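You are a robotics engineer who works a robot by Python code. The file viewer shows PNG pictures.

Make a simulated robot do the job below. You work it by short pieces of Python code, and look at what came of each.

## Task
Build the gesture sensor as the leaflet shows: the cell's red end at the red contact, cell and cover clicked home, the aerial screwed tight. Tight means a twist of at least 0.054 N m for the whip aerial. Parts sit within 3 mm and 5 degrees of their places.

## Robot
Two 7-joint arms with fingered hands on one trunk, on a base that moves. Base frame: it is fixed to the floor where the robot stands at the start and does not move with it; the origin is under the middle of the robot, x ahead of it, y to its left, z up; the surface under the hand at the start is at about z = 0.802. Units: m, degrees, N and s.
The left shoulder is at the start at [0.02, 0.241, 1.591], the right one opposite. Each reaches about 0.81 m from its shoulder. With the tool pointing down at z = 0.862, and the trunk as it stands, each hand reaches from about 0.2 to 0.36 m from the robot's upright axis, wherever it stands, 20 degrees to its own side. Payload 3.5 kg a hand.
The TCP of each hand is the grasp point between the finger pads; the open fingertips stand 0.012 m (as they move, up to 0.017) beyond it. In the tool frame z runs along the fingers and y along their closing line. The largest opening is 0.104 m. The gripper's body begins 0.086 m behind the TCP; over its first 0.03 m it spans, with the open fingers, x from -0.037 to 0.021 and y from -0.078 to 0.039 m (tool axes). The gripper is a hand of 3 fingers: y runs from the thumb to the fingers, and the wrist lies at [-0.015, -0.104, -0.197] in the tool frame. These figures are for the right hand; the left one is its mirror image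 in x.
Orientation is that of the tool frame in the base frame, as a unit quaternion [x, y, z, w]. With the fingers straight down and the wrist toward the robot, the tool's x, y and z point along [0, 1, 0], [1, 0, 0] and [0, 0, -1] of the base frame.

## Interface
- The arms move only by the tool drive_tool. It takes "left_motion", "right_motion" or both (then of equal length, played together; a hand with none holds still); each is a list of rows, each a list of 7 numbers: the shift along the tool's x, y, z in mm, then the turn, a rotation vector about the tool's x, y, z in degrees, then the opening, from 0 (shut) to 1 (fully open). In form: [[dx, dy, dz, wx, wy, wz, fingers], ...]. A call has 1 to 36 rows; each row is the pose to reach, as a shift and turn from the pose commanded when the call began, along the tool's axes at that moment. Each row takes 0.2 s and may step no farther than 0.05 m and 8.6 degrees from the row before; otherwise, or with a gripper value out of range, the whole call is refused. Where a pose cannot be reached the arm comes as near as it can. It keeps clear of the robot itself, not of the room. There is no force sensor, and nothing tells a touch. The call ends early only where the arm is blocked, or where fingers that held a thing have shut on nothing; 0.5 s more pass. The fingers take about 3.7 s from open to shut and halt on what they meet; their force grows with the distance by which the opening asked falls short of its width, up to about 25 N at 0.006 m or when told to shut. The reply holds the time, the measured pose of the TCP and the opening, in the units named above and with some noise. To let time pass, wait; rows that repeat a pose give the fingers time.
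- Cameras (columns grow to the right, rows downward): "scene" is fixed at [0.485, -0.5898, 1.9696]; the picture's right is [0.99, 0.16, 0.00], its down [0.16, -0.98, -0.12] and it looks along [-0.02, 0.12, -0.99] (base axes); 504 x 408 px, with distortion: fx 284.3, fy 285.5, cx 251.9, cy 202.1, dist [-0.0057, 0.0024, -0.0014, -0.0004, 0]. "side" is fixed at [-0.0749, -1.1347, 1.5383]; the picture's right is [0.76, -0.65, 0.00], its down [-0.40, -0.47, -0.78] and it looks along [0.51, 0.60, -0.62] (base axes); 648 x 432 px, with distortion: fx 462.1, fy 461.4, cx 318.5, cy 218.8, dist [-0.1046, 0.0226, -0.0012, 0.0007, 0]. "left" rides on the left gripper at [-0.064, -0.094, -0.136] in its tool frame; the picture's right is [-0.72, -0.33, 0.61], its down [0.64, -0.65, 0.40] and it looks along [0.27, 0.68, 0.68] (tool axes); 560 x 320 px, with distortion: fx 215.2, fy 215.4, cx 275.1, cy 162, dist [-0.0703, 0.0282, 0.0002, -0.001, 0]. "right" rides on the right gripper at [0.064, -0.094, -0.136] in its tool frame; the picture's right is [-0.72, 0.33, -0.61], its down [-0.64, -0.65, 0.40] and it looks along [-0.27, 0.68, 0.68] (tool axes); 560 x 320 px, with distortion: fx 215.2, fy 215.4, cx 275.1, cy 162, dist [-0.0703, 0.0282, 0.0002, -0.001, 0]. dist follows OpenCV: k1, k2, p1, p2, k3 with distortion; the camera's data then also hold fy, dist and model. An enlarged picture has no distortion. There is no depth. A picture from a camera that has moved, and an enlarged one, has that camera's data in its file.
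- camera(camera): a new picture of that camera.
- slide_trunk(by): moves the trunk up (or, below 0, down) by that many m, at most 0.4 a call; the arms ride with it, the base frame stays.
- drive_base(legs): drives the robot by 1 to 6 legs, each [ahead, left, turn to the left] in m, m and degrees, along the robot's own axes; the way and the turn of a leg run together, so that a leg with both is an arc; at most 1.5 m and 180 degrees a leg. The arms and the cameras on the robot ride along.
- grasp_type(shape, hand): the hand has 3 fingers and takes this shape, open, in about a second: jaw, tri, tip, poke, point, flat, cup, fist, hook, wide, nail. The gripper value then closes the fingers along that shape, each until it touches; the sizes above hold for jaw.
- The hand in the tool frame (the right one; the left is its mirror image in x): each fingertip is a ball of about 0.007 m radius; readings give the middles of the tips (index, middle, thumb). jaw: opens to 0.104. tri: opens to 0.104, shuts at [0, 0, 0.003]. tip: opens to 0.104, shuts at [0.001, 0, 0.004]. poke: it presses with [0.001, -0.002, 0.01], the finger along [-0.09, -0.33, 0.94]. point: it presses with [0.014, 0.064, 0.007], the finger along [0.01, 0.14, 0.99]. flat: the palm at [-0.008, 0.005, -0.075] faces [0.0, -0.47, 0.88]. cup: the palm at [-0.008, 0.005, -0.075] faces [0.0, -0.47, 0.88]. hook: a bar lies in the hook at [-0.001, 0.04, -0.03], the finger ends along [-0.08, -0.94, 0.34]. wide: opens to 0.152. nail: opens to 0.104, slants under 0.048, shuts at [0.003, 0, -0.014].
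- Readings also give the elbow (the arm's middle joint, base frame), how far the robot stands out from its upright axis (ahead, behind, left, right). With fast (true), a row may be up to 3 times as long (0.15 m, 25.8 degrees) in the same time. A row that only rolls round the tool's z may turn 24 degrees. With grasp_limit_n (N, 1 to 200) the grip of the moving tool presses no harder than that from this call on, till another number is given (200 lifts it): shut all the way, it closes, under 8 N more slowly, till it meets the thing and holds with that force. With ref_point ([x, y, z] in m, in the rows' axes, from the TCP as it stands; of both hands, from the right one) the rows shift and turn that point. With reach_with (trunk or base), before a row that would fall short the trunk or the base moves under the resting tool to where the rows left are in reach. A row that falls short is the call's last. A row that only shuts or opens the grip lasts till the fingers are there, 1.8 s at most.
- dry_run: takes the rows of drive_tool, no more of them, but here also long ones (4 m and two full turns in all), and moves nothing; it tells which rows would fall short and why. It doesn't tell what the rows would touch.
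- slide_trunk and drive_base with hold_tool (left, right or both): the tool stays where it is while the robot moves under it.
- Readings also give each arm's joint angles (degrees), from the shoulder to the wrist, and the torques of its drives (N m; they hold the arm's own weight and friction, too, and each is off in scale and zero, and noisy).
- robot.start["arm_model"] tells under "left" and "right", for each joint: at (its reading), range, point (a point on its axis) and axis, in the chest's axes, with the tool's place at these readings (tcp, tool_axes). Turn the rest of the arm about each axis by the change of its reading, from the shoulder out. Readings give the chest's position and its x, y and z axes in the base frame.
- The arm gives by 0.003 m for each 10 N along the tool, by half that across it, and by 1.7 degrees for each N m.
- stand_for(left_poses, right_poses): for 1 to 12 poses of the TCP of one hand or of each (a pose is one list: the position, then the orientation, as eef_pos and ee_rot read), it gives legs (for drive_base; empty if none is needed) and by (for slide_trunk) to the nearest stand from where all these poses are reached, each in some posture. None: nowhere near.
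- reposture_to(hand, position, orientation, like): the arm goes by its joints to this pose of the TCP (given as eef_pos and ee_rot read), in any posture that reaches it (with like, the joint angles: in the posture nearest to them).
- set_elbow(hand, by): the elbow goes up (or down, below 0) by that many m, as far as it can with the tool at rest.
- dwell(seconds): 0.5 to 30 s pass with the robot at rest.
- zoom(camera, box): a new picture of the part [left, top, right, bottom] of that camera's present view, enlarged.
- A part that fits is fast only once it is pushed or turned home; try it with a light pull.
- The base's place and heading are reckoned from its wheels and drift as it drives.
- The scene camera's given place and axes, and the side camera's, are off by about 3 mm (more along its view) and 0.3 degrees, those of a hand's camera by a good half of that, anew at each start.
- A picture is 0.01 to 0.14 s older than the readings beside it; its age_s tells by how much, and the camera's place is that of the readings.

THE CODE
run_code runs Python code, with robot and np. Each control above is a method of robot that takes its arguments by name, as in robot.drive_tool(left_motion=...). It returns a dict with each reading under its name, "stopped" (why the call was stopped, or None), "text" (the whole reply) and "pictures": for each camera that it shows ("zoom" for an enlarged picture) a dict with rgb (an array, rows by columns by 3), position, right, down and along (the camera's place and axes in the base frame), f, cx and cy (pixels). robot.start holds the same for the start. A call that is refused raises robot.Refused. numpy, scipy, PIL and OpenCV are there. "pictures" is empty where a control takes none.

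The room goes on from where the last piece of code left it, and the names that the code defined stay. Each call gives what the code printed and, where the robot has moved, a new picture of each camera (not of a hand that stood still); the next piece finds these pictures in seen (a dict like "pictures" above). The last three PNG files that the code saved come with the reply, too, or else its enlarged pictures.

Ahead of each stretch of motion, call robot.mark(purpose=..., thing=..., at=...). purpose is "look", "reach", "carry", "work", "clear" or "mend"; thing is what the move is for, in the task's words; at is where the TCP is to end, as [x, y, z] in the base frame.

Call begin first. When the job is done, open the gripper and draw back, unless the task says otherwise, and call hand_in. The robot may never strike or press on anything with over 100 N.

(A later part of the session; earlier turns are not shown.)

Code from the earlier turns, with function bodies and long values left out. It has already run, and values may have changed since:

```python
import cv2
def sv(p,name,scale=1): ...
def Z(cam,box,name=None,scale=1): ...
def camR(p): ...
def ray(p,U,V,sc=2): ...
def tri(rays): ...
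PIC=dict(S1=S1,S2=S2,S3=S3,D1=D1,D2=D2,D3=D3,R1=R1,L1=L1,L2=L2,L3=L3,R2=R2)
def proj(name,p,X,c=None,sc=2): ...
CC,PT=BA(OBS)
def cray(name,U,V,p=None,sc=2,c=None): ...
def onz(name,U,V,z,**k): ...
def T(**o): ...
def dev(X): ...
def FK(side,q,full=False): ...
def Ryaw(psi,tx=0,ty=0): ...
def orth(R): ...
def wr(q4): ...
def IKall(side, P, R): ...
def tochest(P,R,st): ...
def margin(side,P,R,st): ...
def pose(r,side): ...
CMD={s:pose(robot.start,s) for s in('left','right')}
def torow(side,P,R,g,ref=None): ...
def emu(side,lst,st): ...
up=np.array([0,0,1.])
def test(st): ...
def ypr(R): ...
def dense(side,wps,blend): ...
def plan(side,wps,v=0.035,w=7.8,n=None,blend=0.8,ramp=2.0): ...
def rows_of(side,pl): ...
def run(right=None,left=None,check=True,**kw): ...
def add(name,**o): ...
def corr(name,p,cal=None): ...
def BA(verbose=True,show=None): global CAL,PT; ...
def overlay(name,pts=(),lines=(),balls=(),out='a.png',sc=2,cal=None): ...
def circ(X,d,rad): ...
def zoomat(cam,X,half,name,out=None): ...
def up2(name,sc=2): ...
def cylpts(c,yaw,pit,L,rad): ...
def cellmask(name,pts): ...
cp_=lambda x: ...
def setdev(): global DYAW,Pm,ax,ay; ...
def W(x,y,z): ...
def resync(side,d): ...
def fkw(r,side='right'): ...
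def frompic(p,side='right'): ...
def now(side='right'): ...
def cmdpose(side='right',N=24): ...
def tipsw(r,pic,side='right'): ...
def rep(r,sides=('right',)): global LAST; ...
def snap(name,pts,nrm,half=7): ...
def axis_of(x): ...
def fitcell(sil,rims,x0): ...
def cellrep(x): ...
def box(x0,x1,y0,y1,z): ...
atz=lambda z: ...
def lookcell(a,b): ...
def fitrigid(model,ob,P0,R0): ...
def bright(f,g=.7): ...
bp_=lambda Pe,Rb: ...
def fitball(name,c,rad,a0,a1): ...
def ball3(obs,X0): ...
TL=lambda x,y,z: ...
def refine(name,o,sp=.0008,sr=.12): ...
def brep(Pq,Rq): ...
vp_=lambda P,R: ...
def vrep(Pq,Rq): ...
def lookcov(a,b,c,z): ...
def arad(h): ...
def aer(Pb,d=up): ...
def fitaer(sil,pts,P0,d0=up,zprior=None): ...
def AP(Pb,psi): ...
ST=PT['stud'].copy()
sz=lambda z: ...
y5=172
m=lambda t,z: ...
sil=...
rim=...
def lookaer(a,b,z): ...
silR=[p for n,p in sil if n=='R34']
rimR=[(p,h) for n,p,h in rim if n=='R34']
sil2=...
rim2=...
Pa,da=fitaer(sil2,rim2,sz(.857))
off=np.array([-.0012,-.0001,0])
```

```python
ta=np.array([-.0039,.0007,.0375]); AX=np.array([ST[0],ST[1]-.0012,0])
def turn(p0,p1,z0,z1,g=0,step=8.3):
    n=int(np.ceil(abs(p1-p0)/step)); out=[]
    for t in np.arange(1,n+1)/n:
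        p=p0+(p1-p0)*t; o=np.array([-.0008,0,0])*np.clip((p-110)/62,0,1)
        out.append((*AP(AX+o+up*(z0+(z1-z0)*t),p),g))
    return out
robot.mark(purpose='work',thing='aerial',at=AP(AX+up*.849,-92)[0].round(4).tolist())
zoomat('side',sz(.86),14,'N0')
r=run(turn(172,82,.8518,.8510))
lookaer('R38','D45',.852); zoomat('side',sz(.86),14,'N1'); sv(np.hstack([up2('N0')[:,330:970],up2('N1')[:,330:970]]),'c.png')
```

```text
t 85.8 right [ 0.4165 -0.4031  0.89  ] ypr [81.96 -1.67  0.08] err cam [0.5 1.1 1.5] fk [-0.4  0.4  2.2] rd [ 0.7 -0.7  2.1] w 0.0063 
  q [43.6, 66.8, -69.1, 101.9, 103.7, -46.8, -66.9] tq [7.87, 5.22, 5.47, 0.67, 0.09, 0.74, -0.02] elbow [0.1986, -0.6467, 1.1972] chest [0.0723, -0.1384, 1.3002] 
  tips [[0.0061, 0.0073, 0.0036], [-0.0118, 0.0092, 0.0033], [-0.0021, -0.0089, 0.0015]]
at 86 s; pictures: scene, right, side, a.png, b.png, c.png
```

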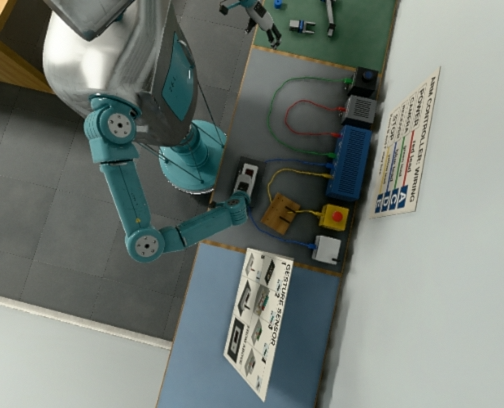

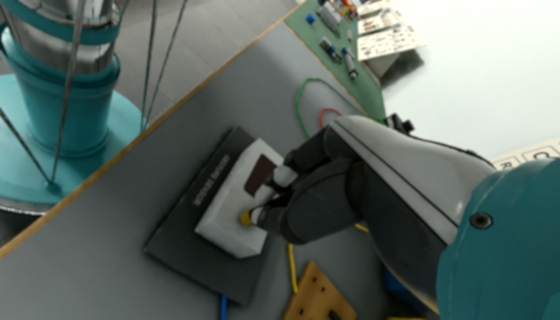

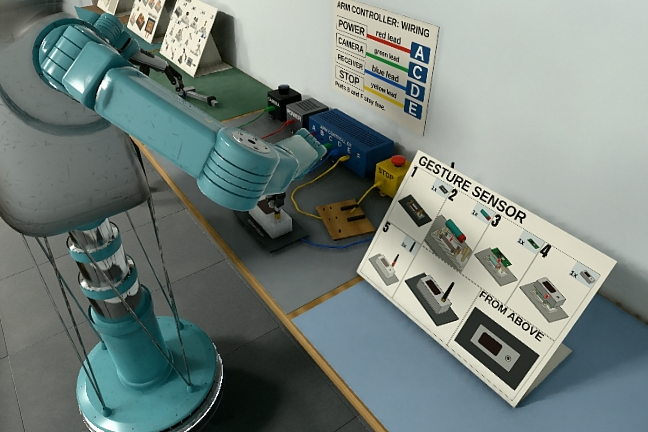

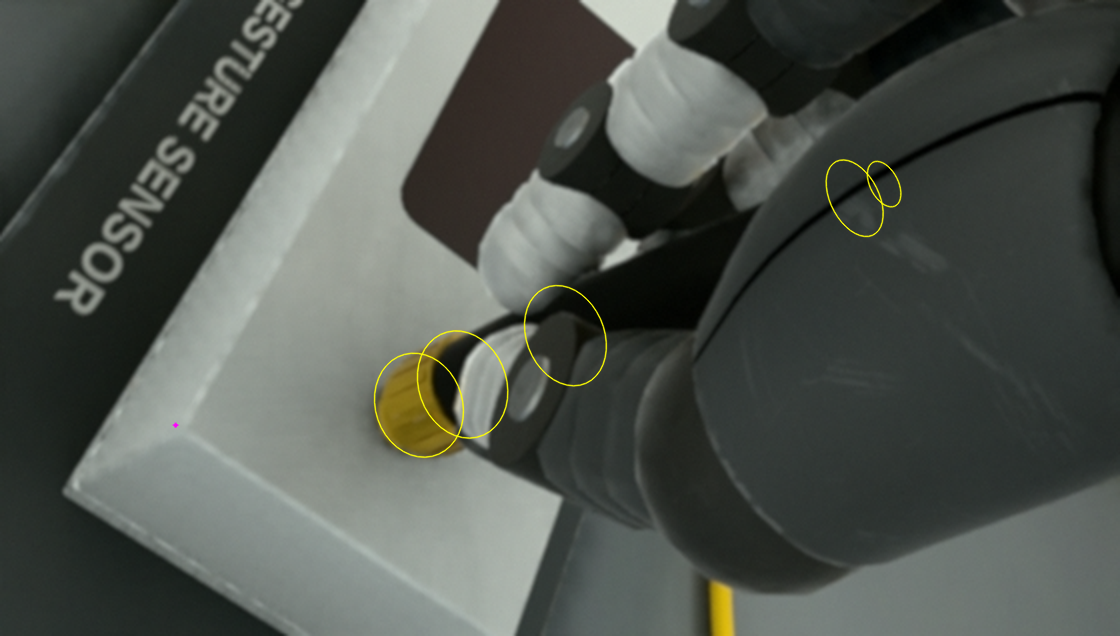

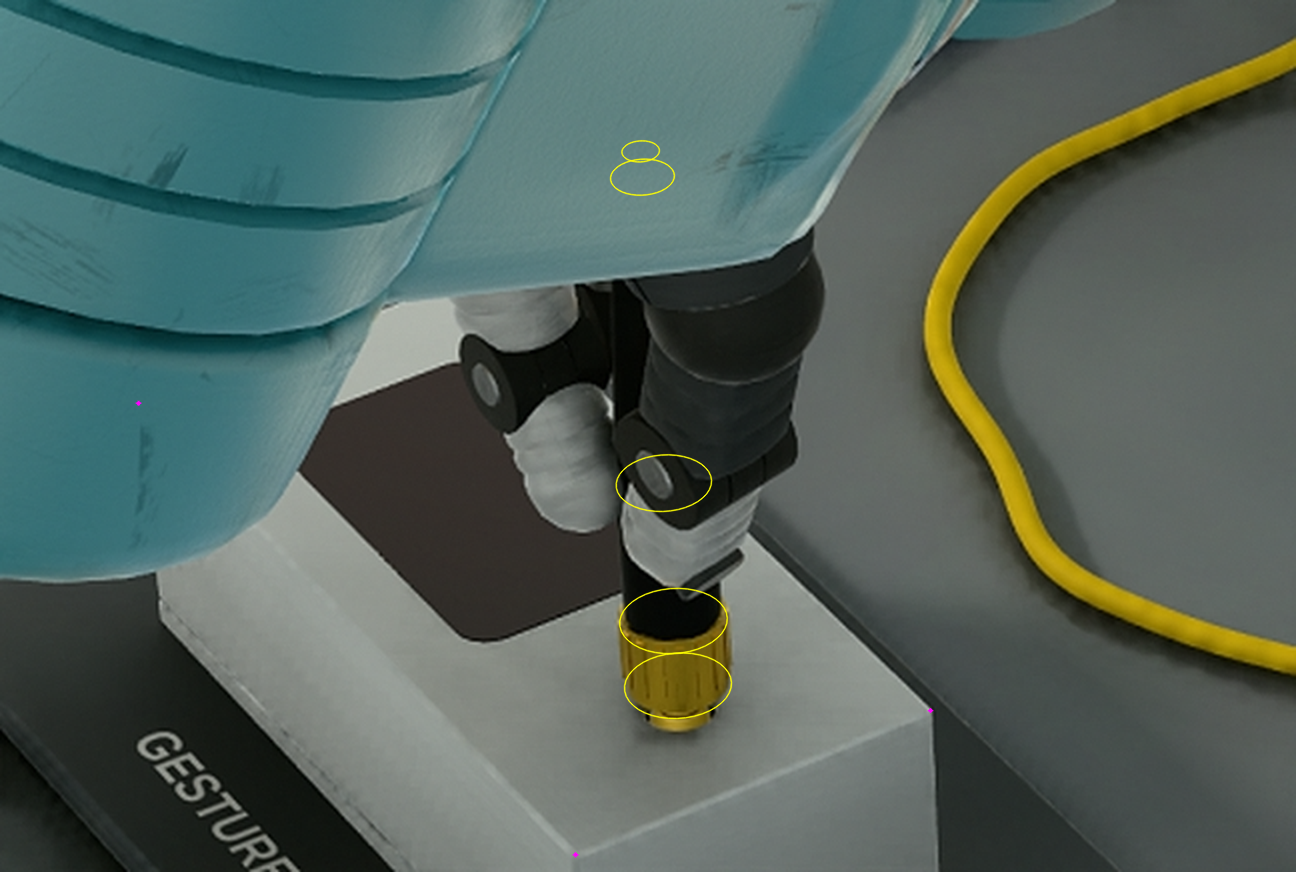

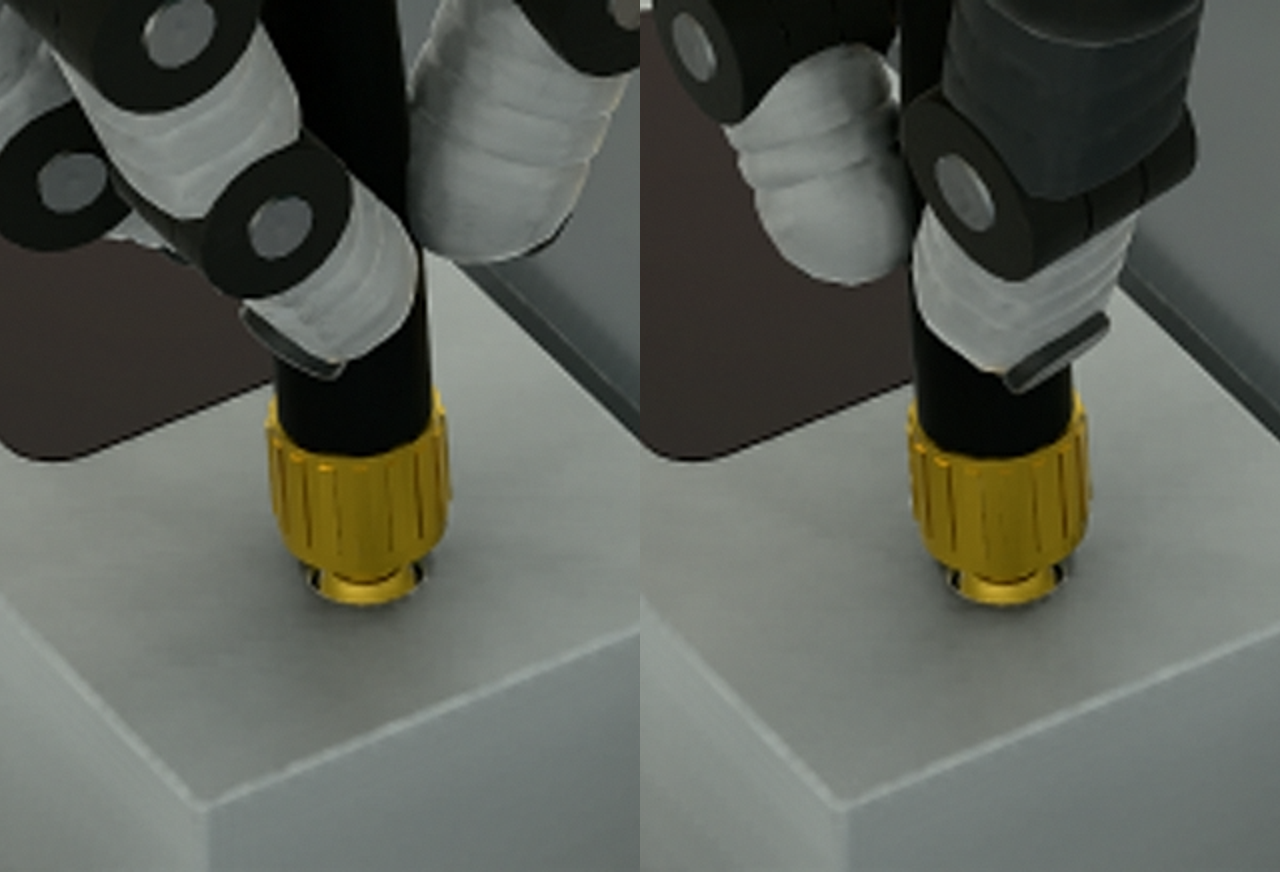

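```python
def nuth(n):
    im=up2(n).astype(float); v=im[420:500,655:725,0].mean(1); lo,hi=v[:8].mean(),v[-8:].mean(); return round((80-np.clip((v-lo)/(hi-lo),0,1).sum()+420)/15.0,3)
print(np.linalg.norm(proj('N0',PIC['N0'],sz(.864))-proj('N0',PIC['N0'],sz(.863))),nuth('N0'),nuth('N1'))
r=run(turn(82,-19,.8512,.8511))
lookaer('R39','D46',.852); zoomat('side',sz(.86),14,'N2'); print(nuth('N2'))
def cmp(ns,rs):
    sv(np.hstack([up2(n)[300:680,540:840] for n in ns]),'b.png',1.4); sv(np.hstack([up2(n)[270:500,340:570] for n in rs]),'c.png',1.9)
cmp(['N0','N1','N2'],['R37','R38','R39'])
```

```text
Traceback (most recent call last):
  File "code62", line 3, in <module>
    print(np.linalg.norm(proj('N0',PIC['N0'],sz(.864))-proj('N0',PIC['N0'],sz(.863))),nuth('N0'),nuth('N1'))
                         ~~~~^^^^^^^^^^^^^^^^^^^^^^^^^
  File "code6", line 15, in proj
    o,R=corr(name,p,c); q=(np.atleast_2d(X)-o)@R
        ~~~~^^^^^^^^^^
  File "code13", line 12, in corr
    R=camR(p); o=np.array(p['position'],float); e=cal['c'][CAMS.index(name[0])]
                                                           ~~~~~~~~~~^^^^^^^^^
ValueError: substring not found
at 86 s; pictures: none, as the robot has not moved
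```

```python
print(np.linalg.norm(proj('D',PIC['N0'],sz(.864))-proj('D',PIC['N0'],sz(.863))),nuth('N0'),nuth('N1'))
r=run(turn(82,-19,.8512,.8511))
lookaer('R39','D46',.852); zoomat('side',sz(.86),14,'N2'); print(nuth('N2'))
def cmp(ns,rs):
    sv(np.hstack([up2(n)[300:680,540:840] for n in ns]),'b.png',1.4); sv(np.hstack([up2(n)[270:500,340:570] for n in rs]),'c.png',1.9)
cmp(['N0','N1','N2'],['R37','R38','R39'])
```

```text
9.57670610450224 30.386 30.544
t 88.9 right [ 0.4183 -0.3991  0.8898] ypr [-18.83  -1.77   0.34] err cam [-1.3 -0.2  1.2] fk [-0.4  1.   1.4] rd [0.2 1.3 1.9] w 0.0056 
  q [17.2, 54.5, -53.0, 128.5, 3.1, -81.6, 83.2] tq [4.74, 6.42, 4.33, 1.61, -0.2, 0.37, 0.05] elbow [0.1563, -0.6134, 1.1131] chest [0.0727, -0.1382, 1.3] 
  tips [[0.0056, 0.0061, 0.0033], [-0.012, 0.0099, 0.0036], [-0.0021, -0.0089, 0.0015]]
30.682
at 89 s; pictures: scene, right, side, a.png, b.png, c.png
```

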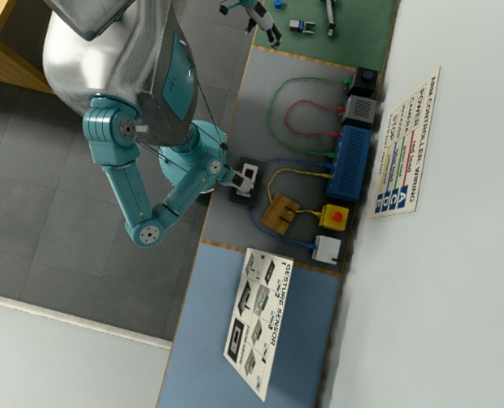

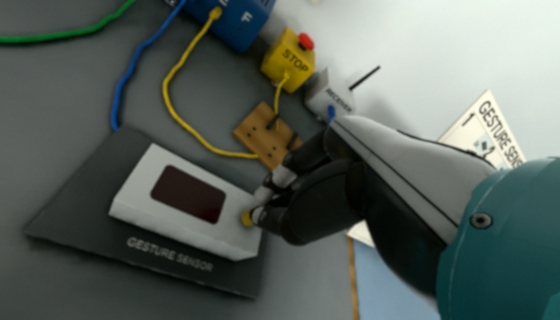

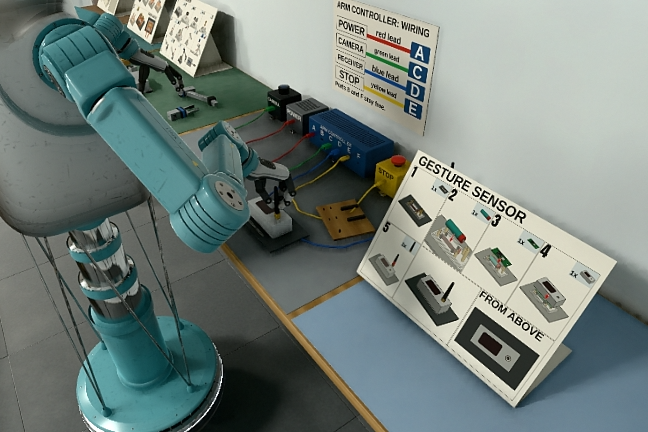

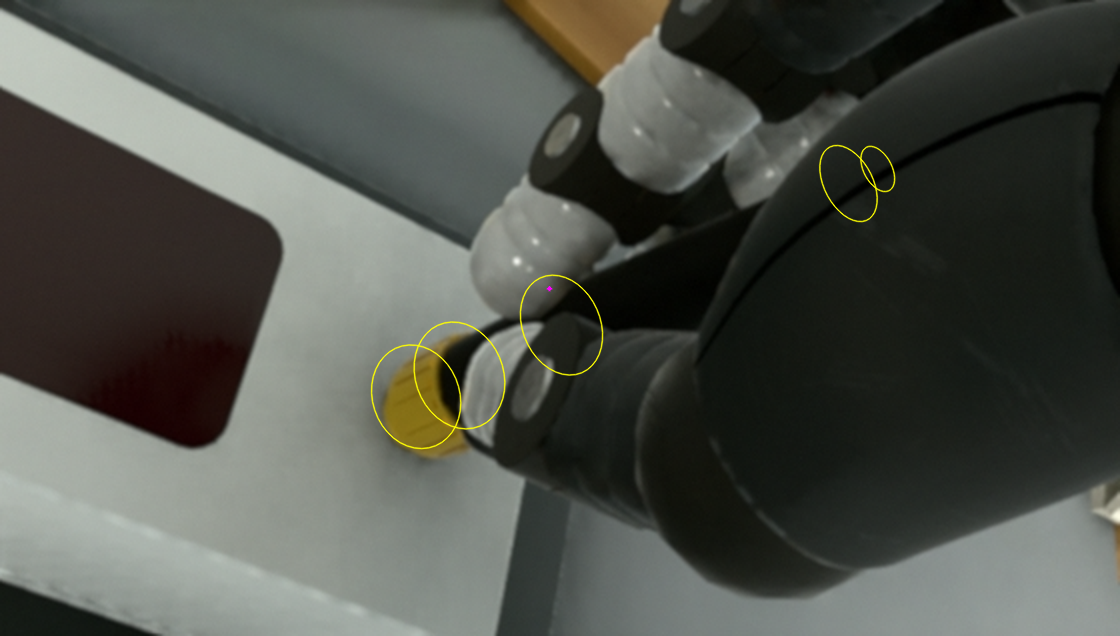

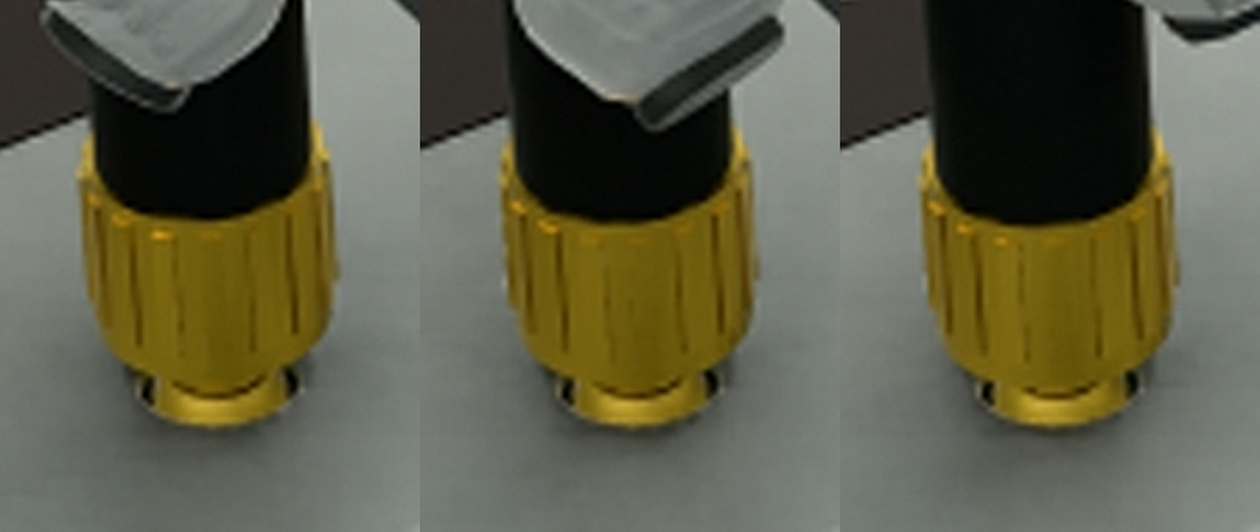

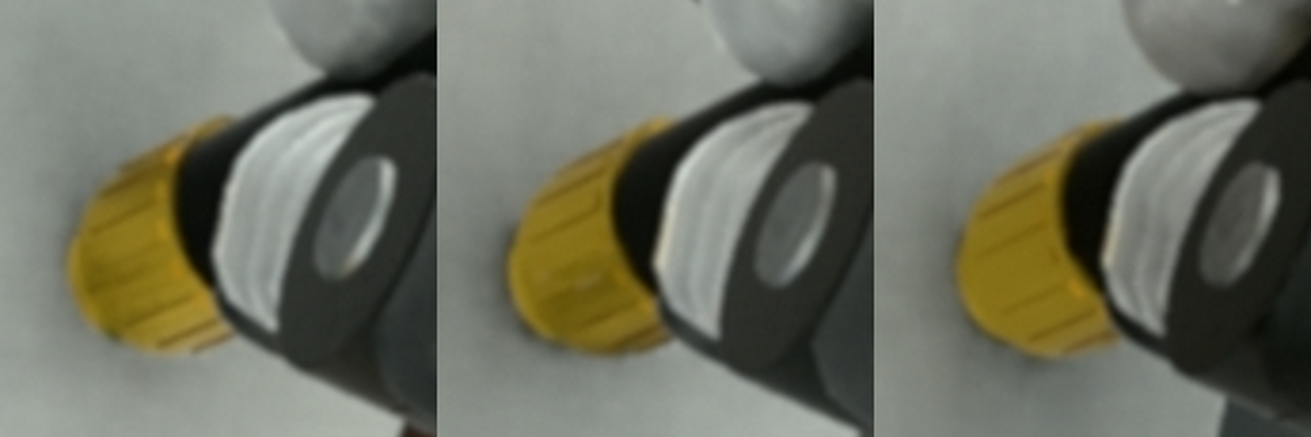

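```python
def nuth(n):
    im=up2(n).astype(float); v=im[425:515,655:725,0].mean(1); lo=v[:8].mean(); i=np.argmax(v>lo+45); hi=v[i+4:i+8].mean(); seg=v[i-8:i+4]; return round((425+i+4-np.clip((seg-lo)/(hi-lo),0,1).sum())/9.58,3)
r=run(turn(-19,-92,.8512,.8512))
lookaer('R40','D47',.852); zoomat('side',sz(.86),14,'N3'); print([nuth('N%d'%i) for i in range(4)])
cmp(['N1','N2','N3'],['R38','R39','R40'])
```

```text
t 91.4 right [ 0.424  -0.401   0.8899] ypr [-91.62  -1.77   0.41] err cam [0.2 0.4 1.2] fk [ 1.2 -0.1  2.9] rd [0.7 0.1 1. ] w 0.0046 
  q [9.0, -4.9, -12.5, 106.4, -46.4, -115.3, 85.5] tq [3.81, -1.49, 0.02, 1.07, -0.38, -1.24, -0.07] elbow [0.1481, -0.3463, 1.0023] chest [0.0729, -0.1383, 1.3021] 
  tips [[0.0066, 0.0035, 0.0028], [-0.0099, 0.0111, 0.0036], [0.0015, -0.0082, 0.0018]]
[np.float64(47.595), np.float64(47.837), np.float64(48.048), np.float64(47.878)]
at 91 s; pictures: scene, right, side, a.png, b.png, c.png
```

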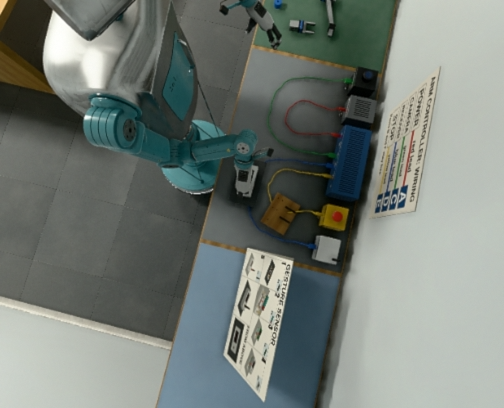

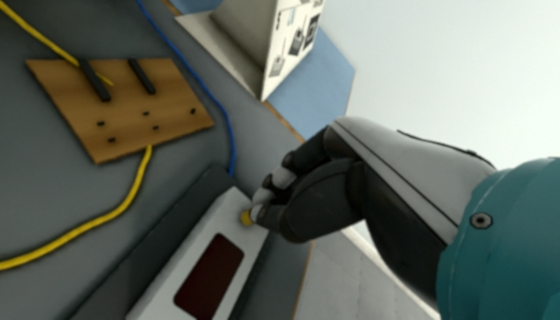

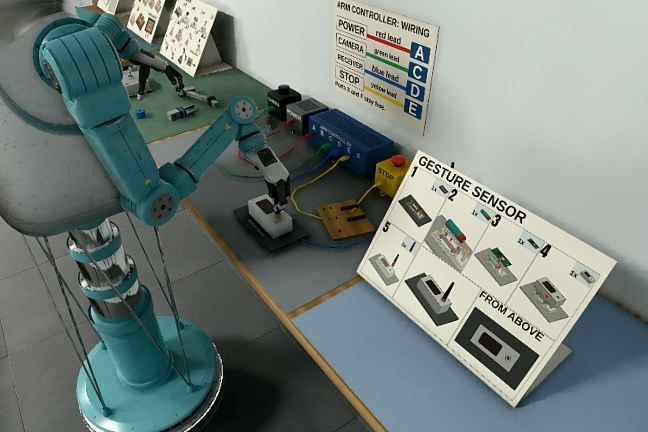

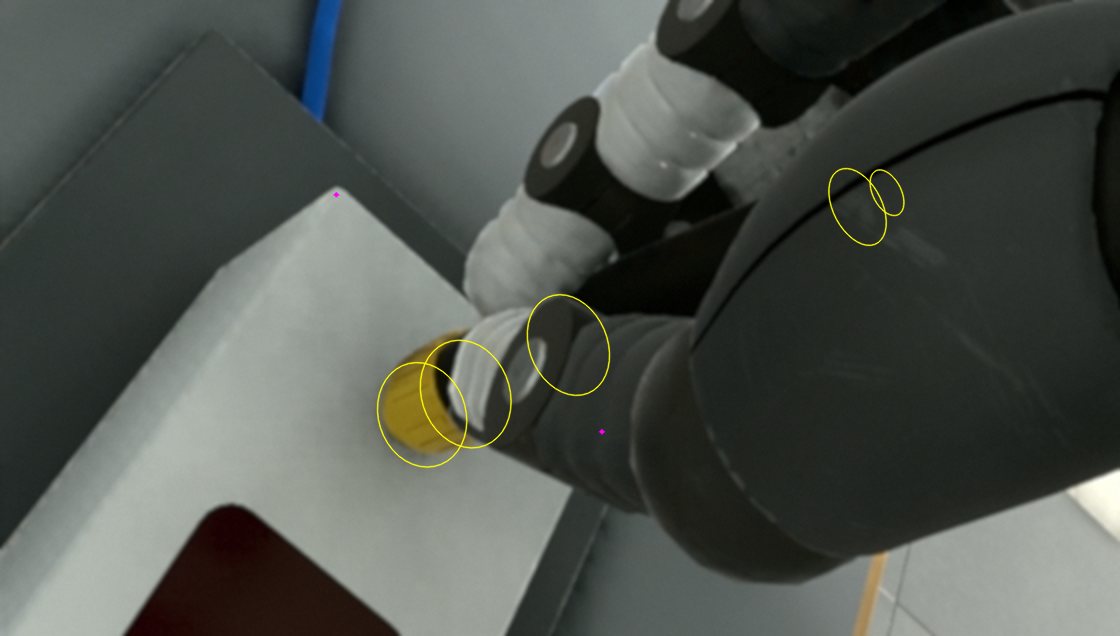

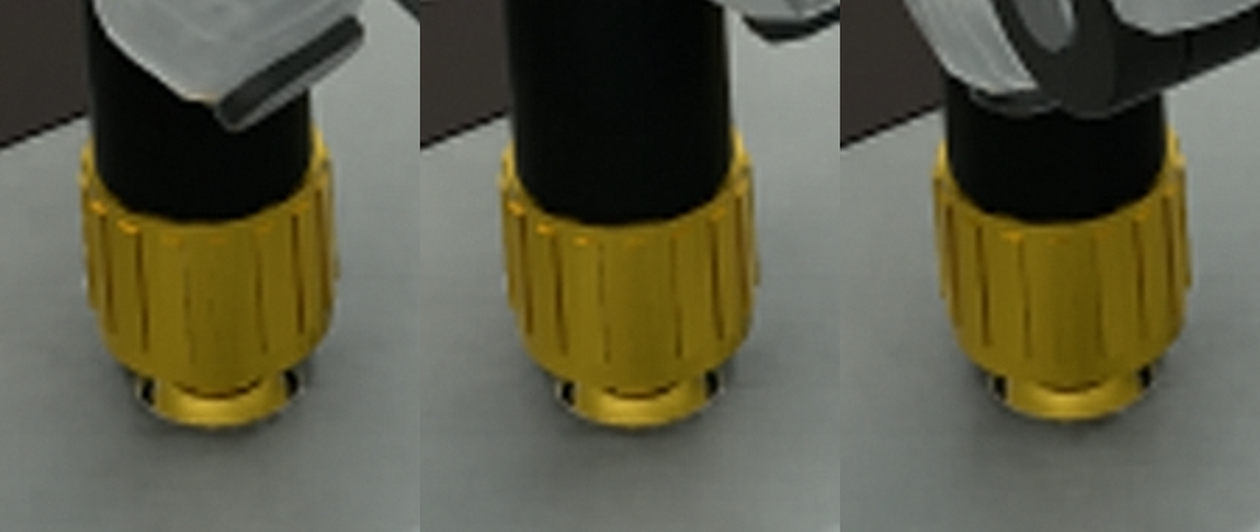

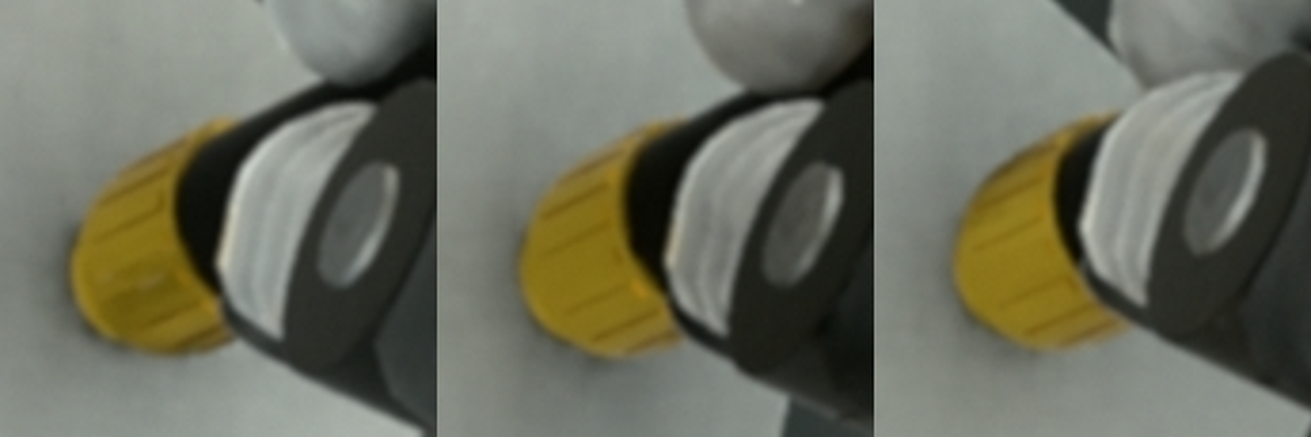

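```python
zoomat('side',W(10,0,845),54,'D48'); zoomat('scene',W(30,0,845),28,'S18')
for n,o in(('D48','a'),('S18','b')): overlay(n,pts=[PT[k] for k in('sv1','sv2','sv3','sv4','m1','m2','m3','m4','c1','c3','c4')],out=o+'.png')
overlay('D47',lines=aer(sz(.8525)),pts=[PT[k] for k in('sv2','sv3','sv4')],out='c.png')
```

```text
at 91 s; pictures: a.png, b.png, c.png
```

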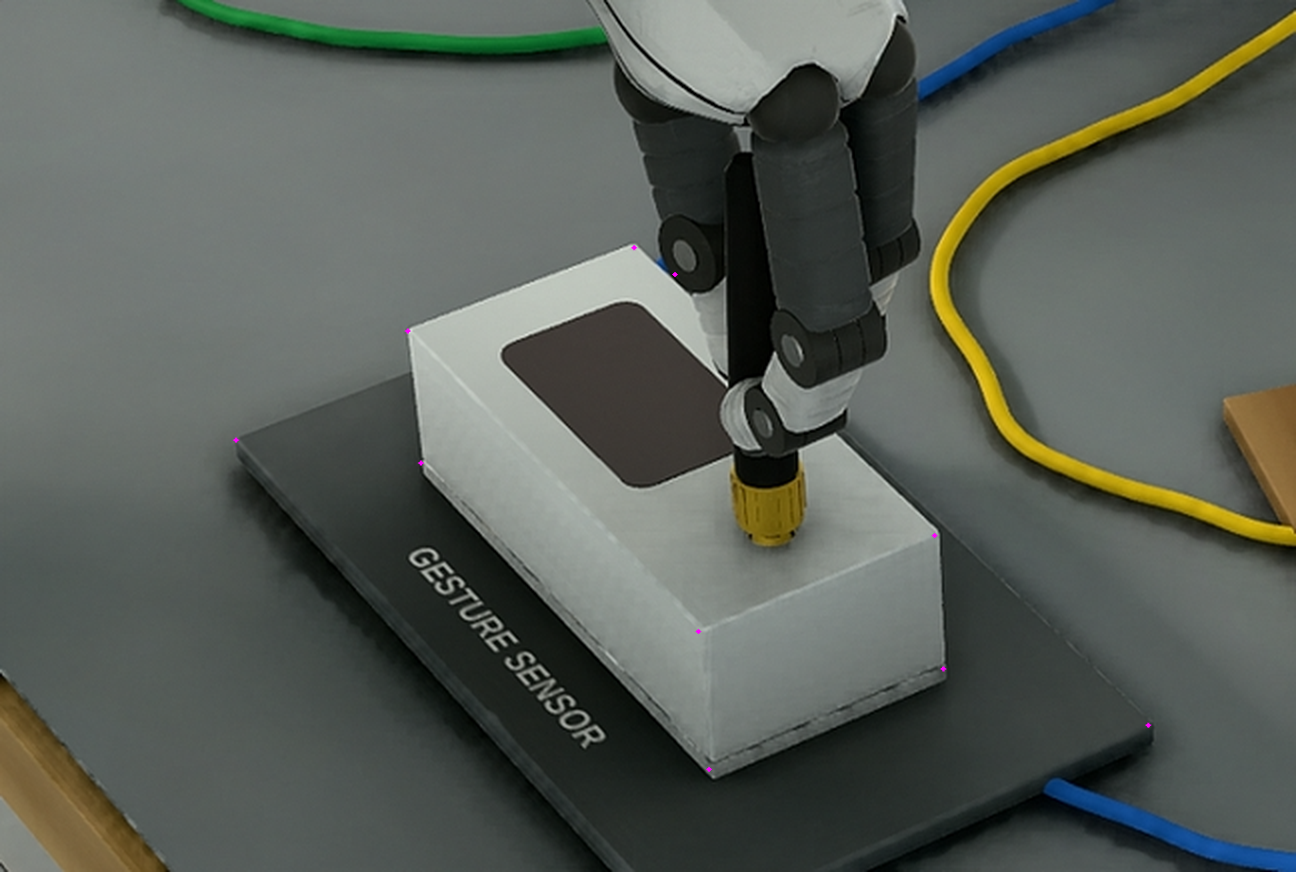

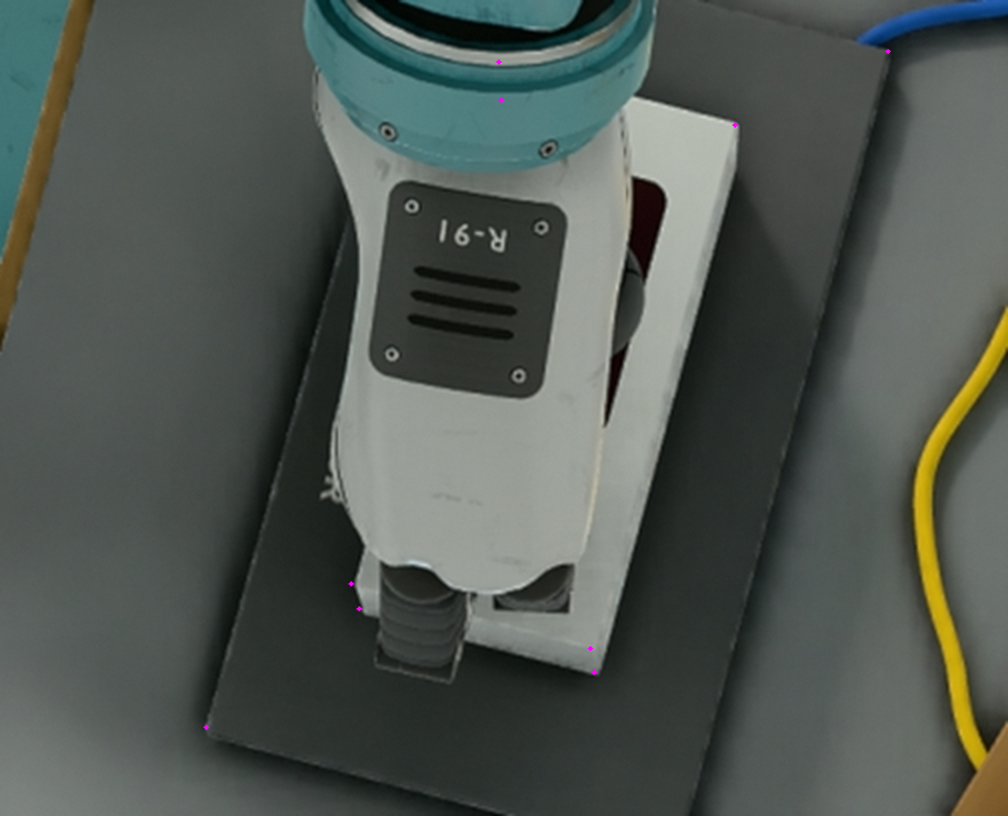

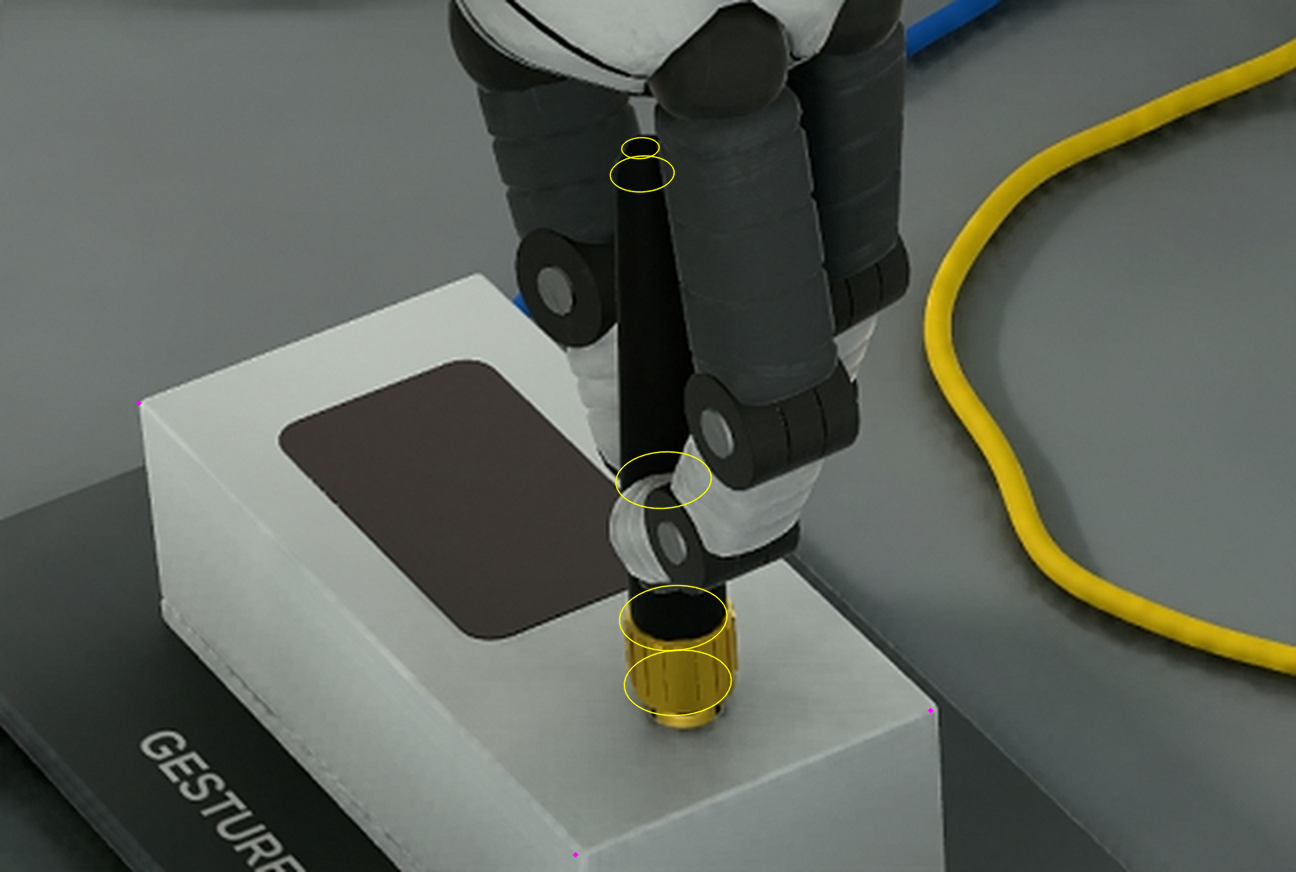

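```python
AX=np.array([0.4208,-0.4027,0]); TA=np.array([-.0023,.0015,0])
def HP(psi,z):
    R=Ryaw(psi); o=np.array([-.0008,0,0])*np.clip((psi-110)/62,0,1); return AX+o+up*z-R@TA,R
def rewind(p0,p1,z,g=.28):
    P0,R0=CMD['right']; c=AX+up*z
    pl=[(P0,R0,g),(c,Ryaw(p0+7),g)]
    n=int(np.ceil((p1-p0-14)/22))
    pl+=[(c,Ryaw(p0+7+(p1-p0-14)*i/n),g) for i in range(1,n+1)]
    pl+=[(*HP(p1,z),g-.05)]
    return pl
robot.mark(purpose='work',thing='aerial',at=HP(170,.886)[0].round(4).tolist())
try:
    r=run(rewind(-92,170,.886))
    lookaer('R41','D49',.8525); zoomat('side',sz(.86),14,'N4'); print(nuth('N4'))
except robot.Refused as e: print('refused',e)
```

```text
t 96.0 right [ 0.4221 -0.4038  0.8845] ypr [170.11   0.2   -0.17] err cam [ 1.   1.4 -1.5] fk [ 0.6 -0.   0.8] rd [ 1.  -0.4 -0.7] w 0.0236 
  q [54.7, 39.7, -69.4, 78.9, 89.2, -104.3, -132.6] tq [13.18, 3.36, 6.38, 0.87, 0.21, -0.69, 0.02] elbow [0.295, -0.5488, 1.1504] chest [0.073, -0.1386, 1.3016] 
  tips [[0.0058, 0.0181, 0.0039], [-0.0111, 0.0194, 0.0044], [-0.0003, -0.0188, 0.0026]]
47.853
at 96 s; pictures: scene, right, side, a.png, b.png
```

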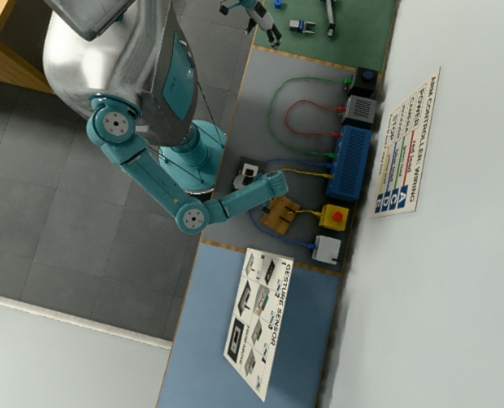

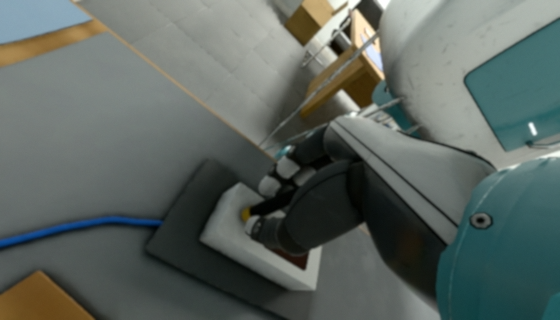

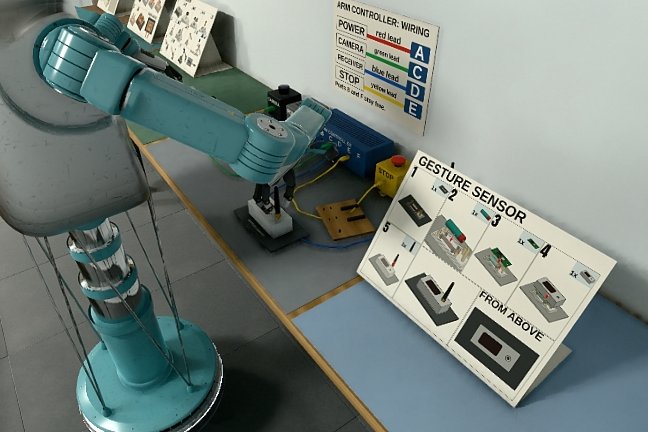

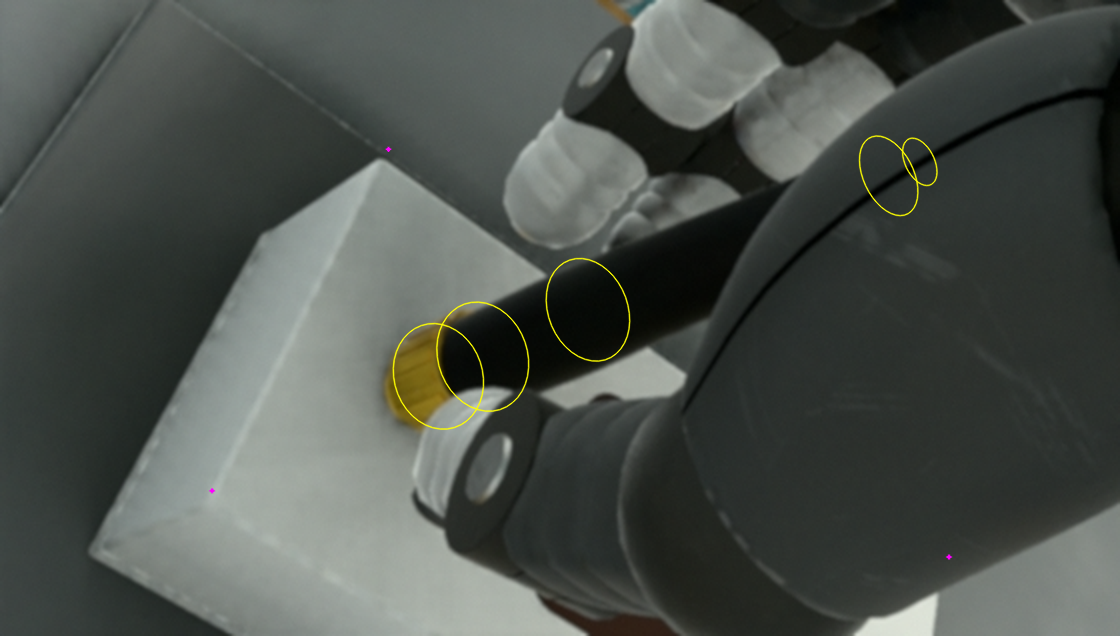

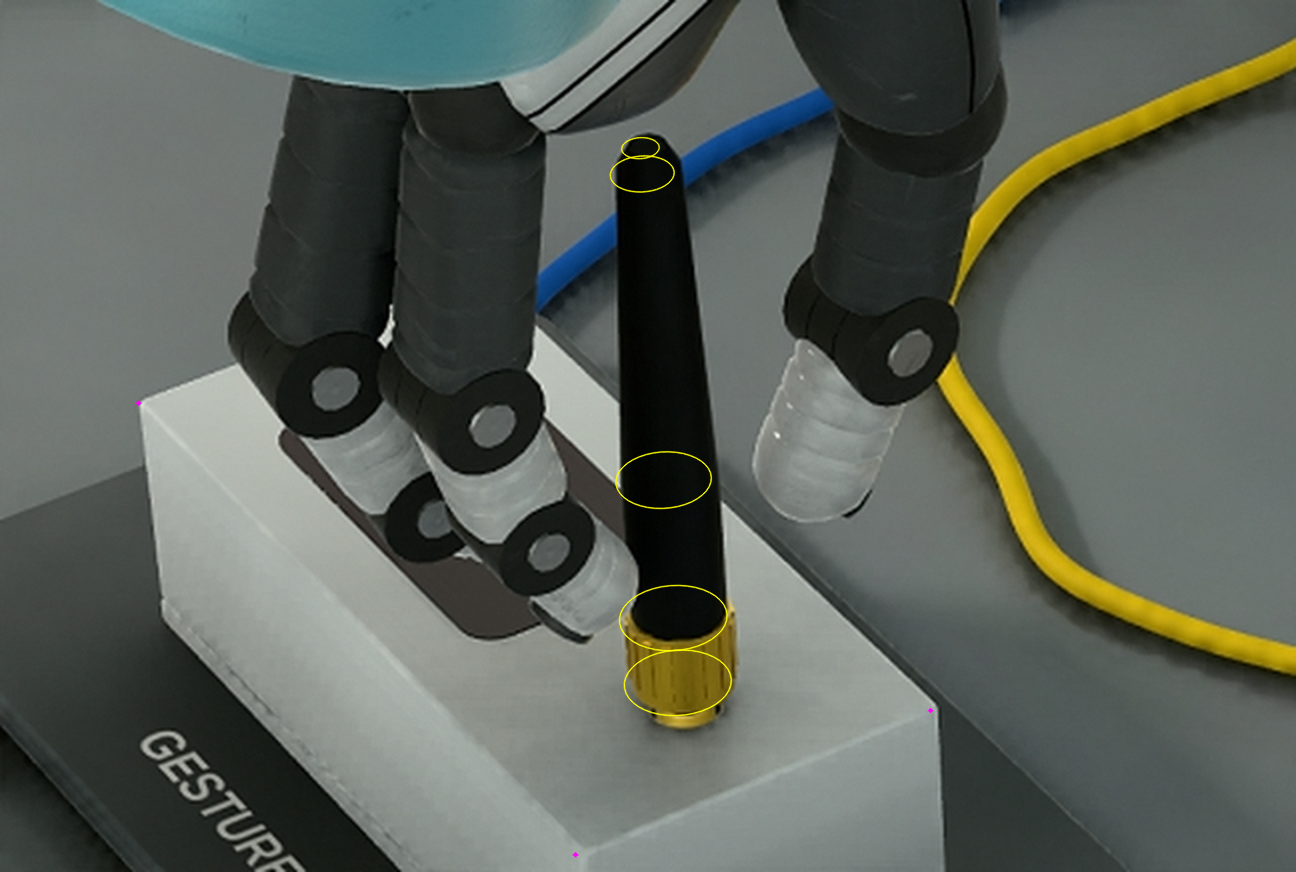

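```python
def covshift(n,ref='N0'):
    g=lambda k: cv2.GaussianBlur(cv2.cvtColor(up2(k),cv2.COLOR_RGB2GRAY).astype(np.float32),(0,0),1.5)
    a=g(ref)[500:660,1080:1240]; b=g(n)[440:720,1020:1296]
    m=cv2.matchTemplate(b,a,cv2.TM_CCOEFF_NORMED); j,i=np.unravel_index(m.argmax(),m.shape)
    pk=lambda l,c,r_: (l-r_)/(2*(l-2*c+r_))
    return np.array([i-60+pk(*m[j,i-1:i+2]),j-60+pk(*m[j-1:j+2,i])]),m.max()
def prog(n):
    s,q=covshift(n); return n,'sunk',round(float(nuth(n)-nuth('N0')-s[1]/9.58),3),'cover px',s.round(1),round(float(q),2)
for i in range(5): print(prog('N%d'%i))
def turn(p0,p1,z0,z1,step=8.3):
    n=int(np.ceil(abs(p1-p0)/step)); return [(*HP(p0+(p1-p0)*t,z0+(z1-z0)*t),0) for t in np.arange(1,n+1)/n]
robot.mark(purpose='work',thing='aerial',at=HP(-55,.885)[0].round(4).tolist())
r=run([(*HP(170,.886),0)]+turn(170,57,.886,.8854))
lookaer('R42','D50',.852); zoomat('side',sz(.86),14,'N5'); print(prog('N5'))
cmp(['N3','N4','N5'],['R40','R41','R42'])
```

```text
('N0', 'sunk', -0.0, 'cover px', array([-0.,  0.]), 1.0)
('N1', 'sunk', 0.256, 'cover px', array([-0. , -0.1]), 1.0)
('N2', 'sunk', 0.463, 'cover px', array([-0. , -0.1]), 1.0)
('N3', 'sunk', 0.877, 'cover px', array([ 9.1, -5.7]), 0.99)
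('N4', 'sunk', 0.817, 'cover px', array([ 9.3, -5.4]), 0.99)
t 100.2 right [ 0.4197 -0.402   0.8854] ypr [57.1   0.08 -0.2 ] err cam [1.6 0.7 0. ] fk [ 0.5  0.5 -0.3] rd [ 1.4 -1.3  0. ] w 0.004 
  q [25.3, 68.1, -52.8, 111.8, 74.5, -37.6, -25.7] tq [7.62, 9.38, 8.06, 1.49, 0.03, 0.95, 0.04] elbow [0.1609, -0.6487, 1.182] chest [0.0734, -0.1382, 1.3001] 
  tips [[0.0056, 0.0074, 0.0035], [-0.0108, 0.0085, 0.0026], [-0.0007, -0.0115, 0.0033]]
('N5', 'sunk', 1.243, 'cover px', array([ 9.1, -5.5]), 0.99)
at 100 s; pictures: scene, right, side, a.png, b.png, c.png
```

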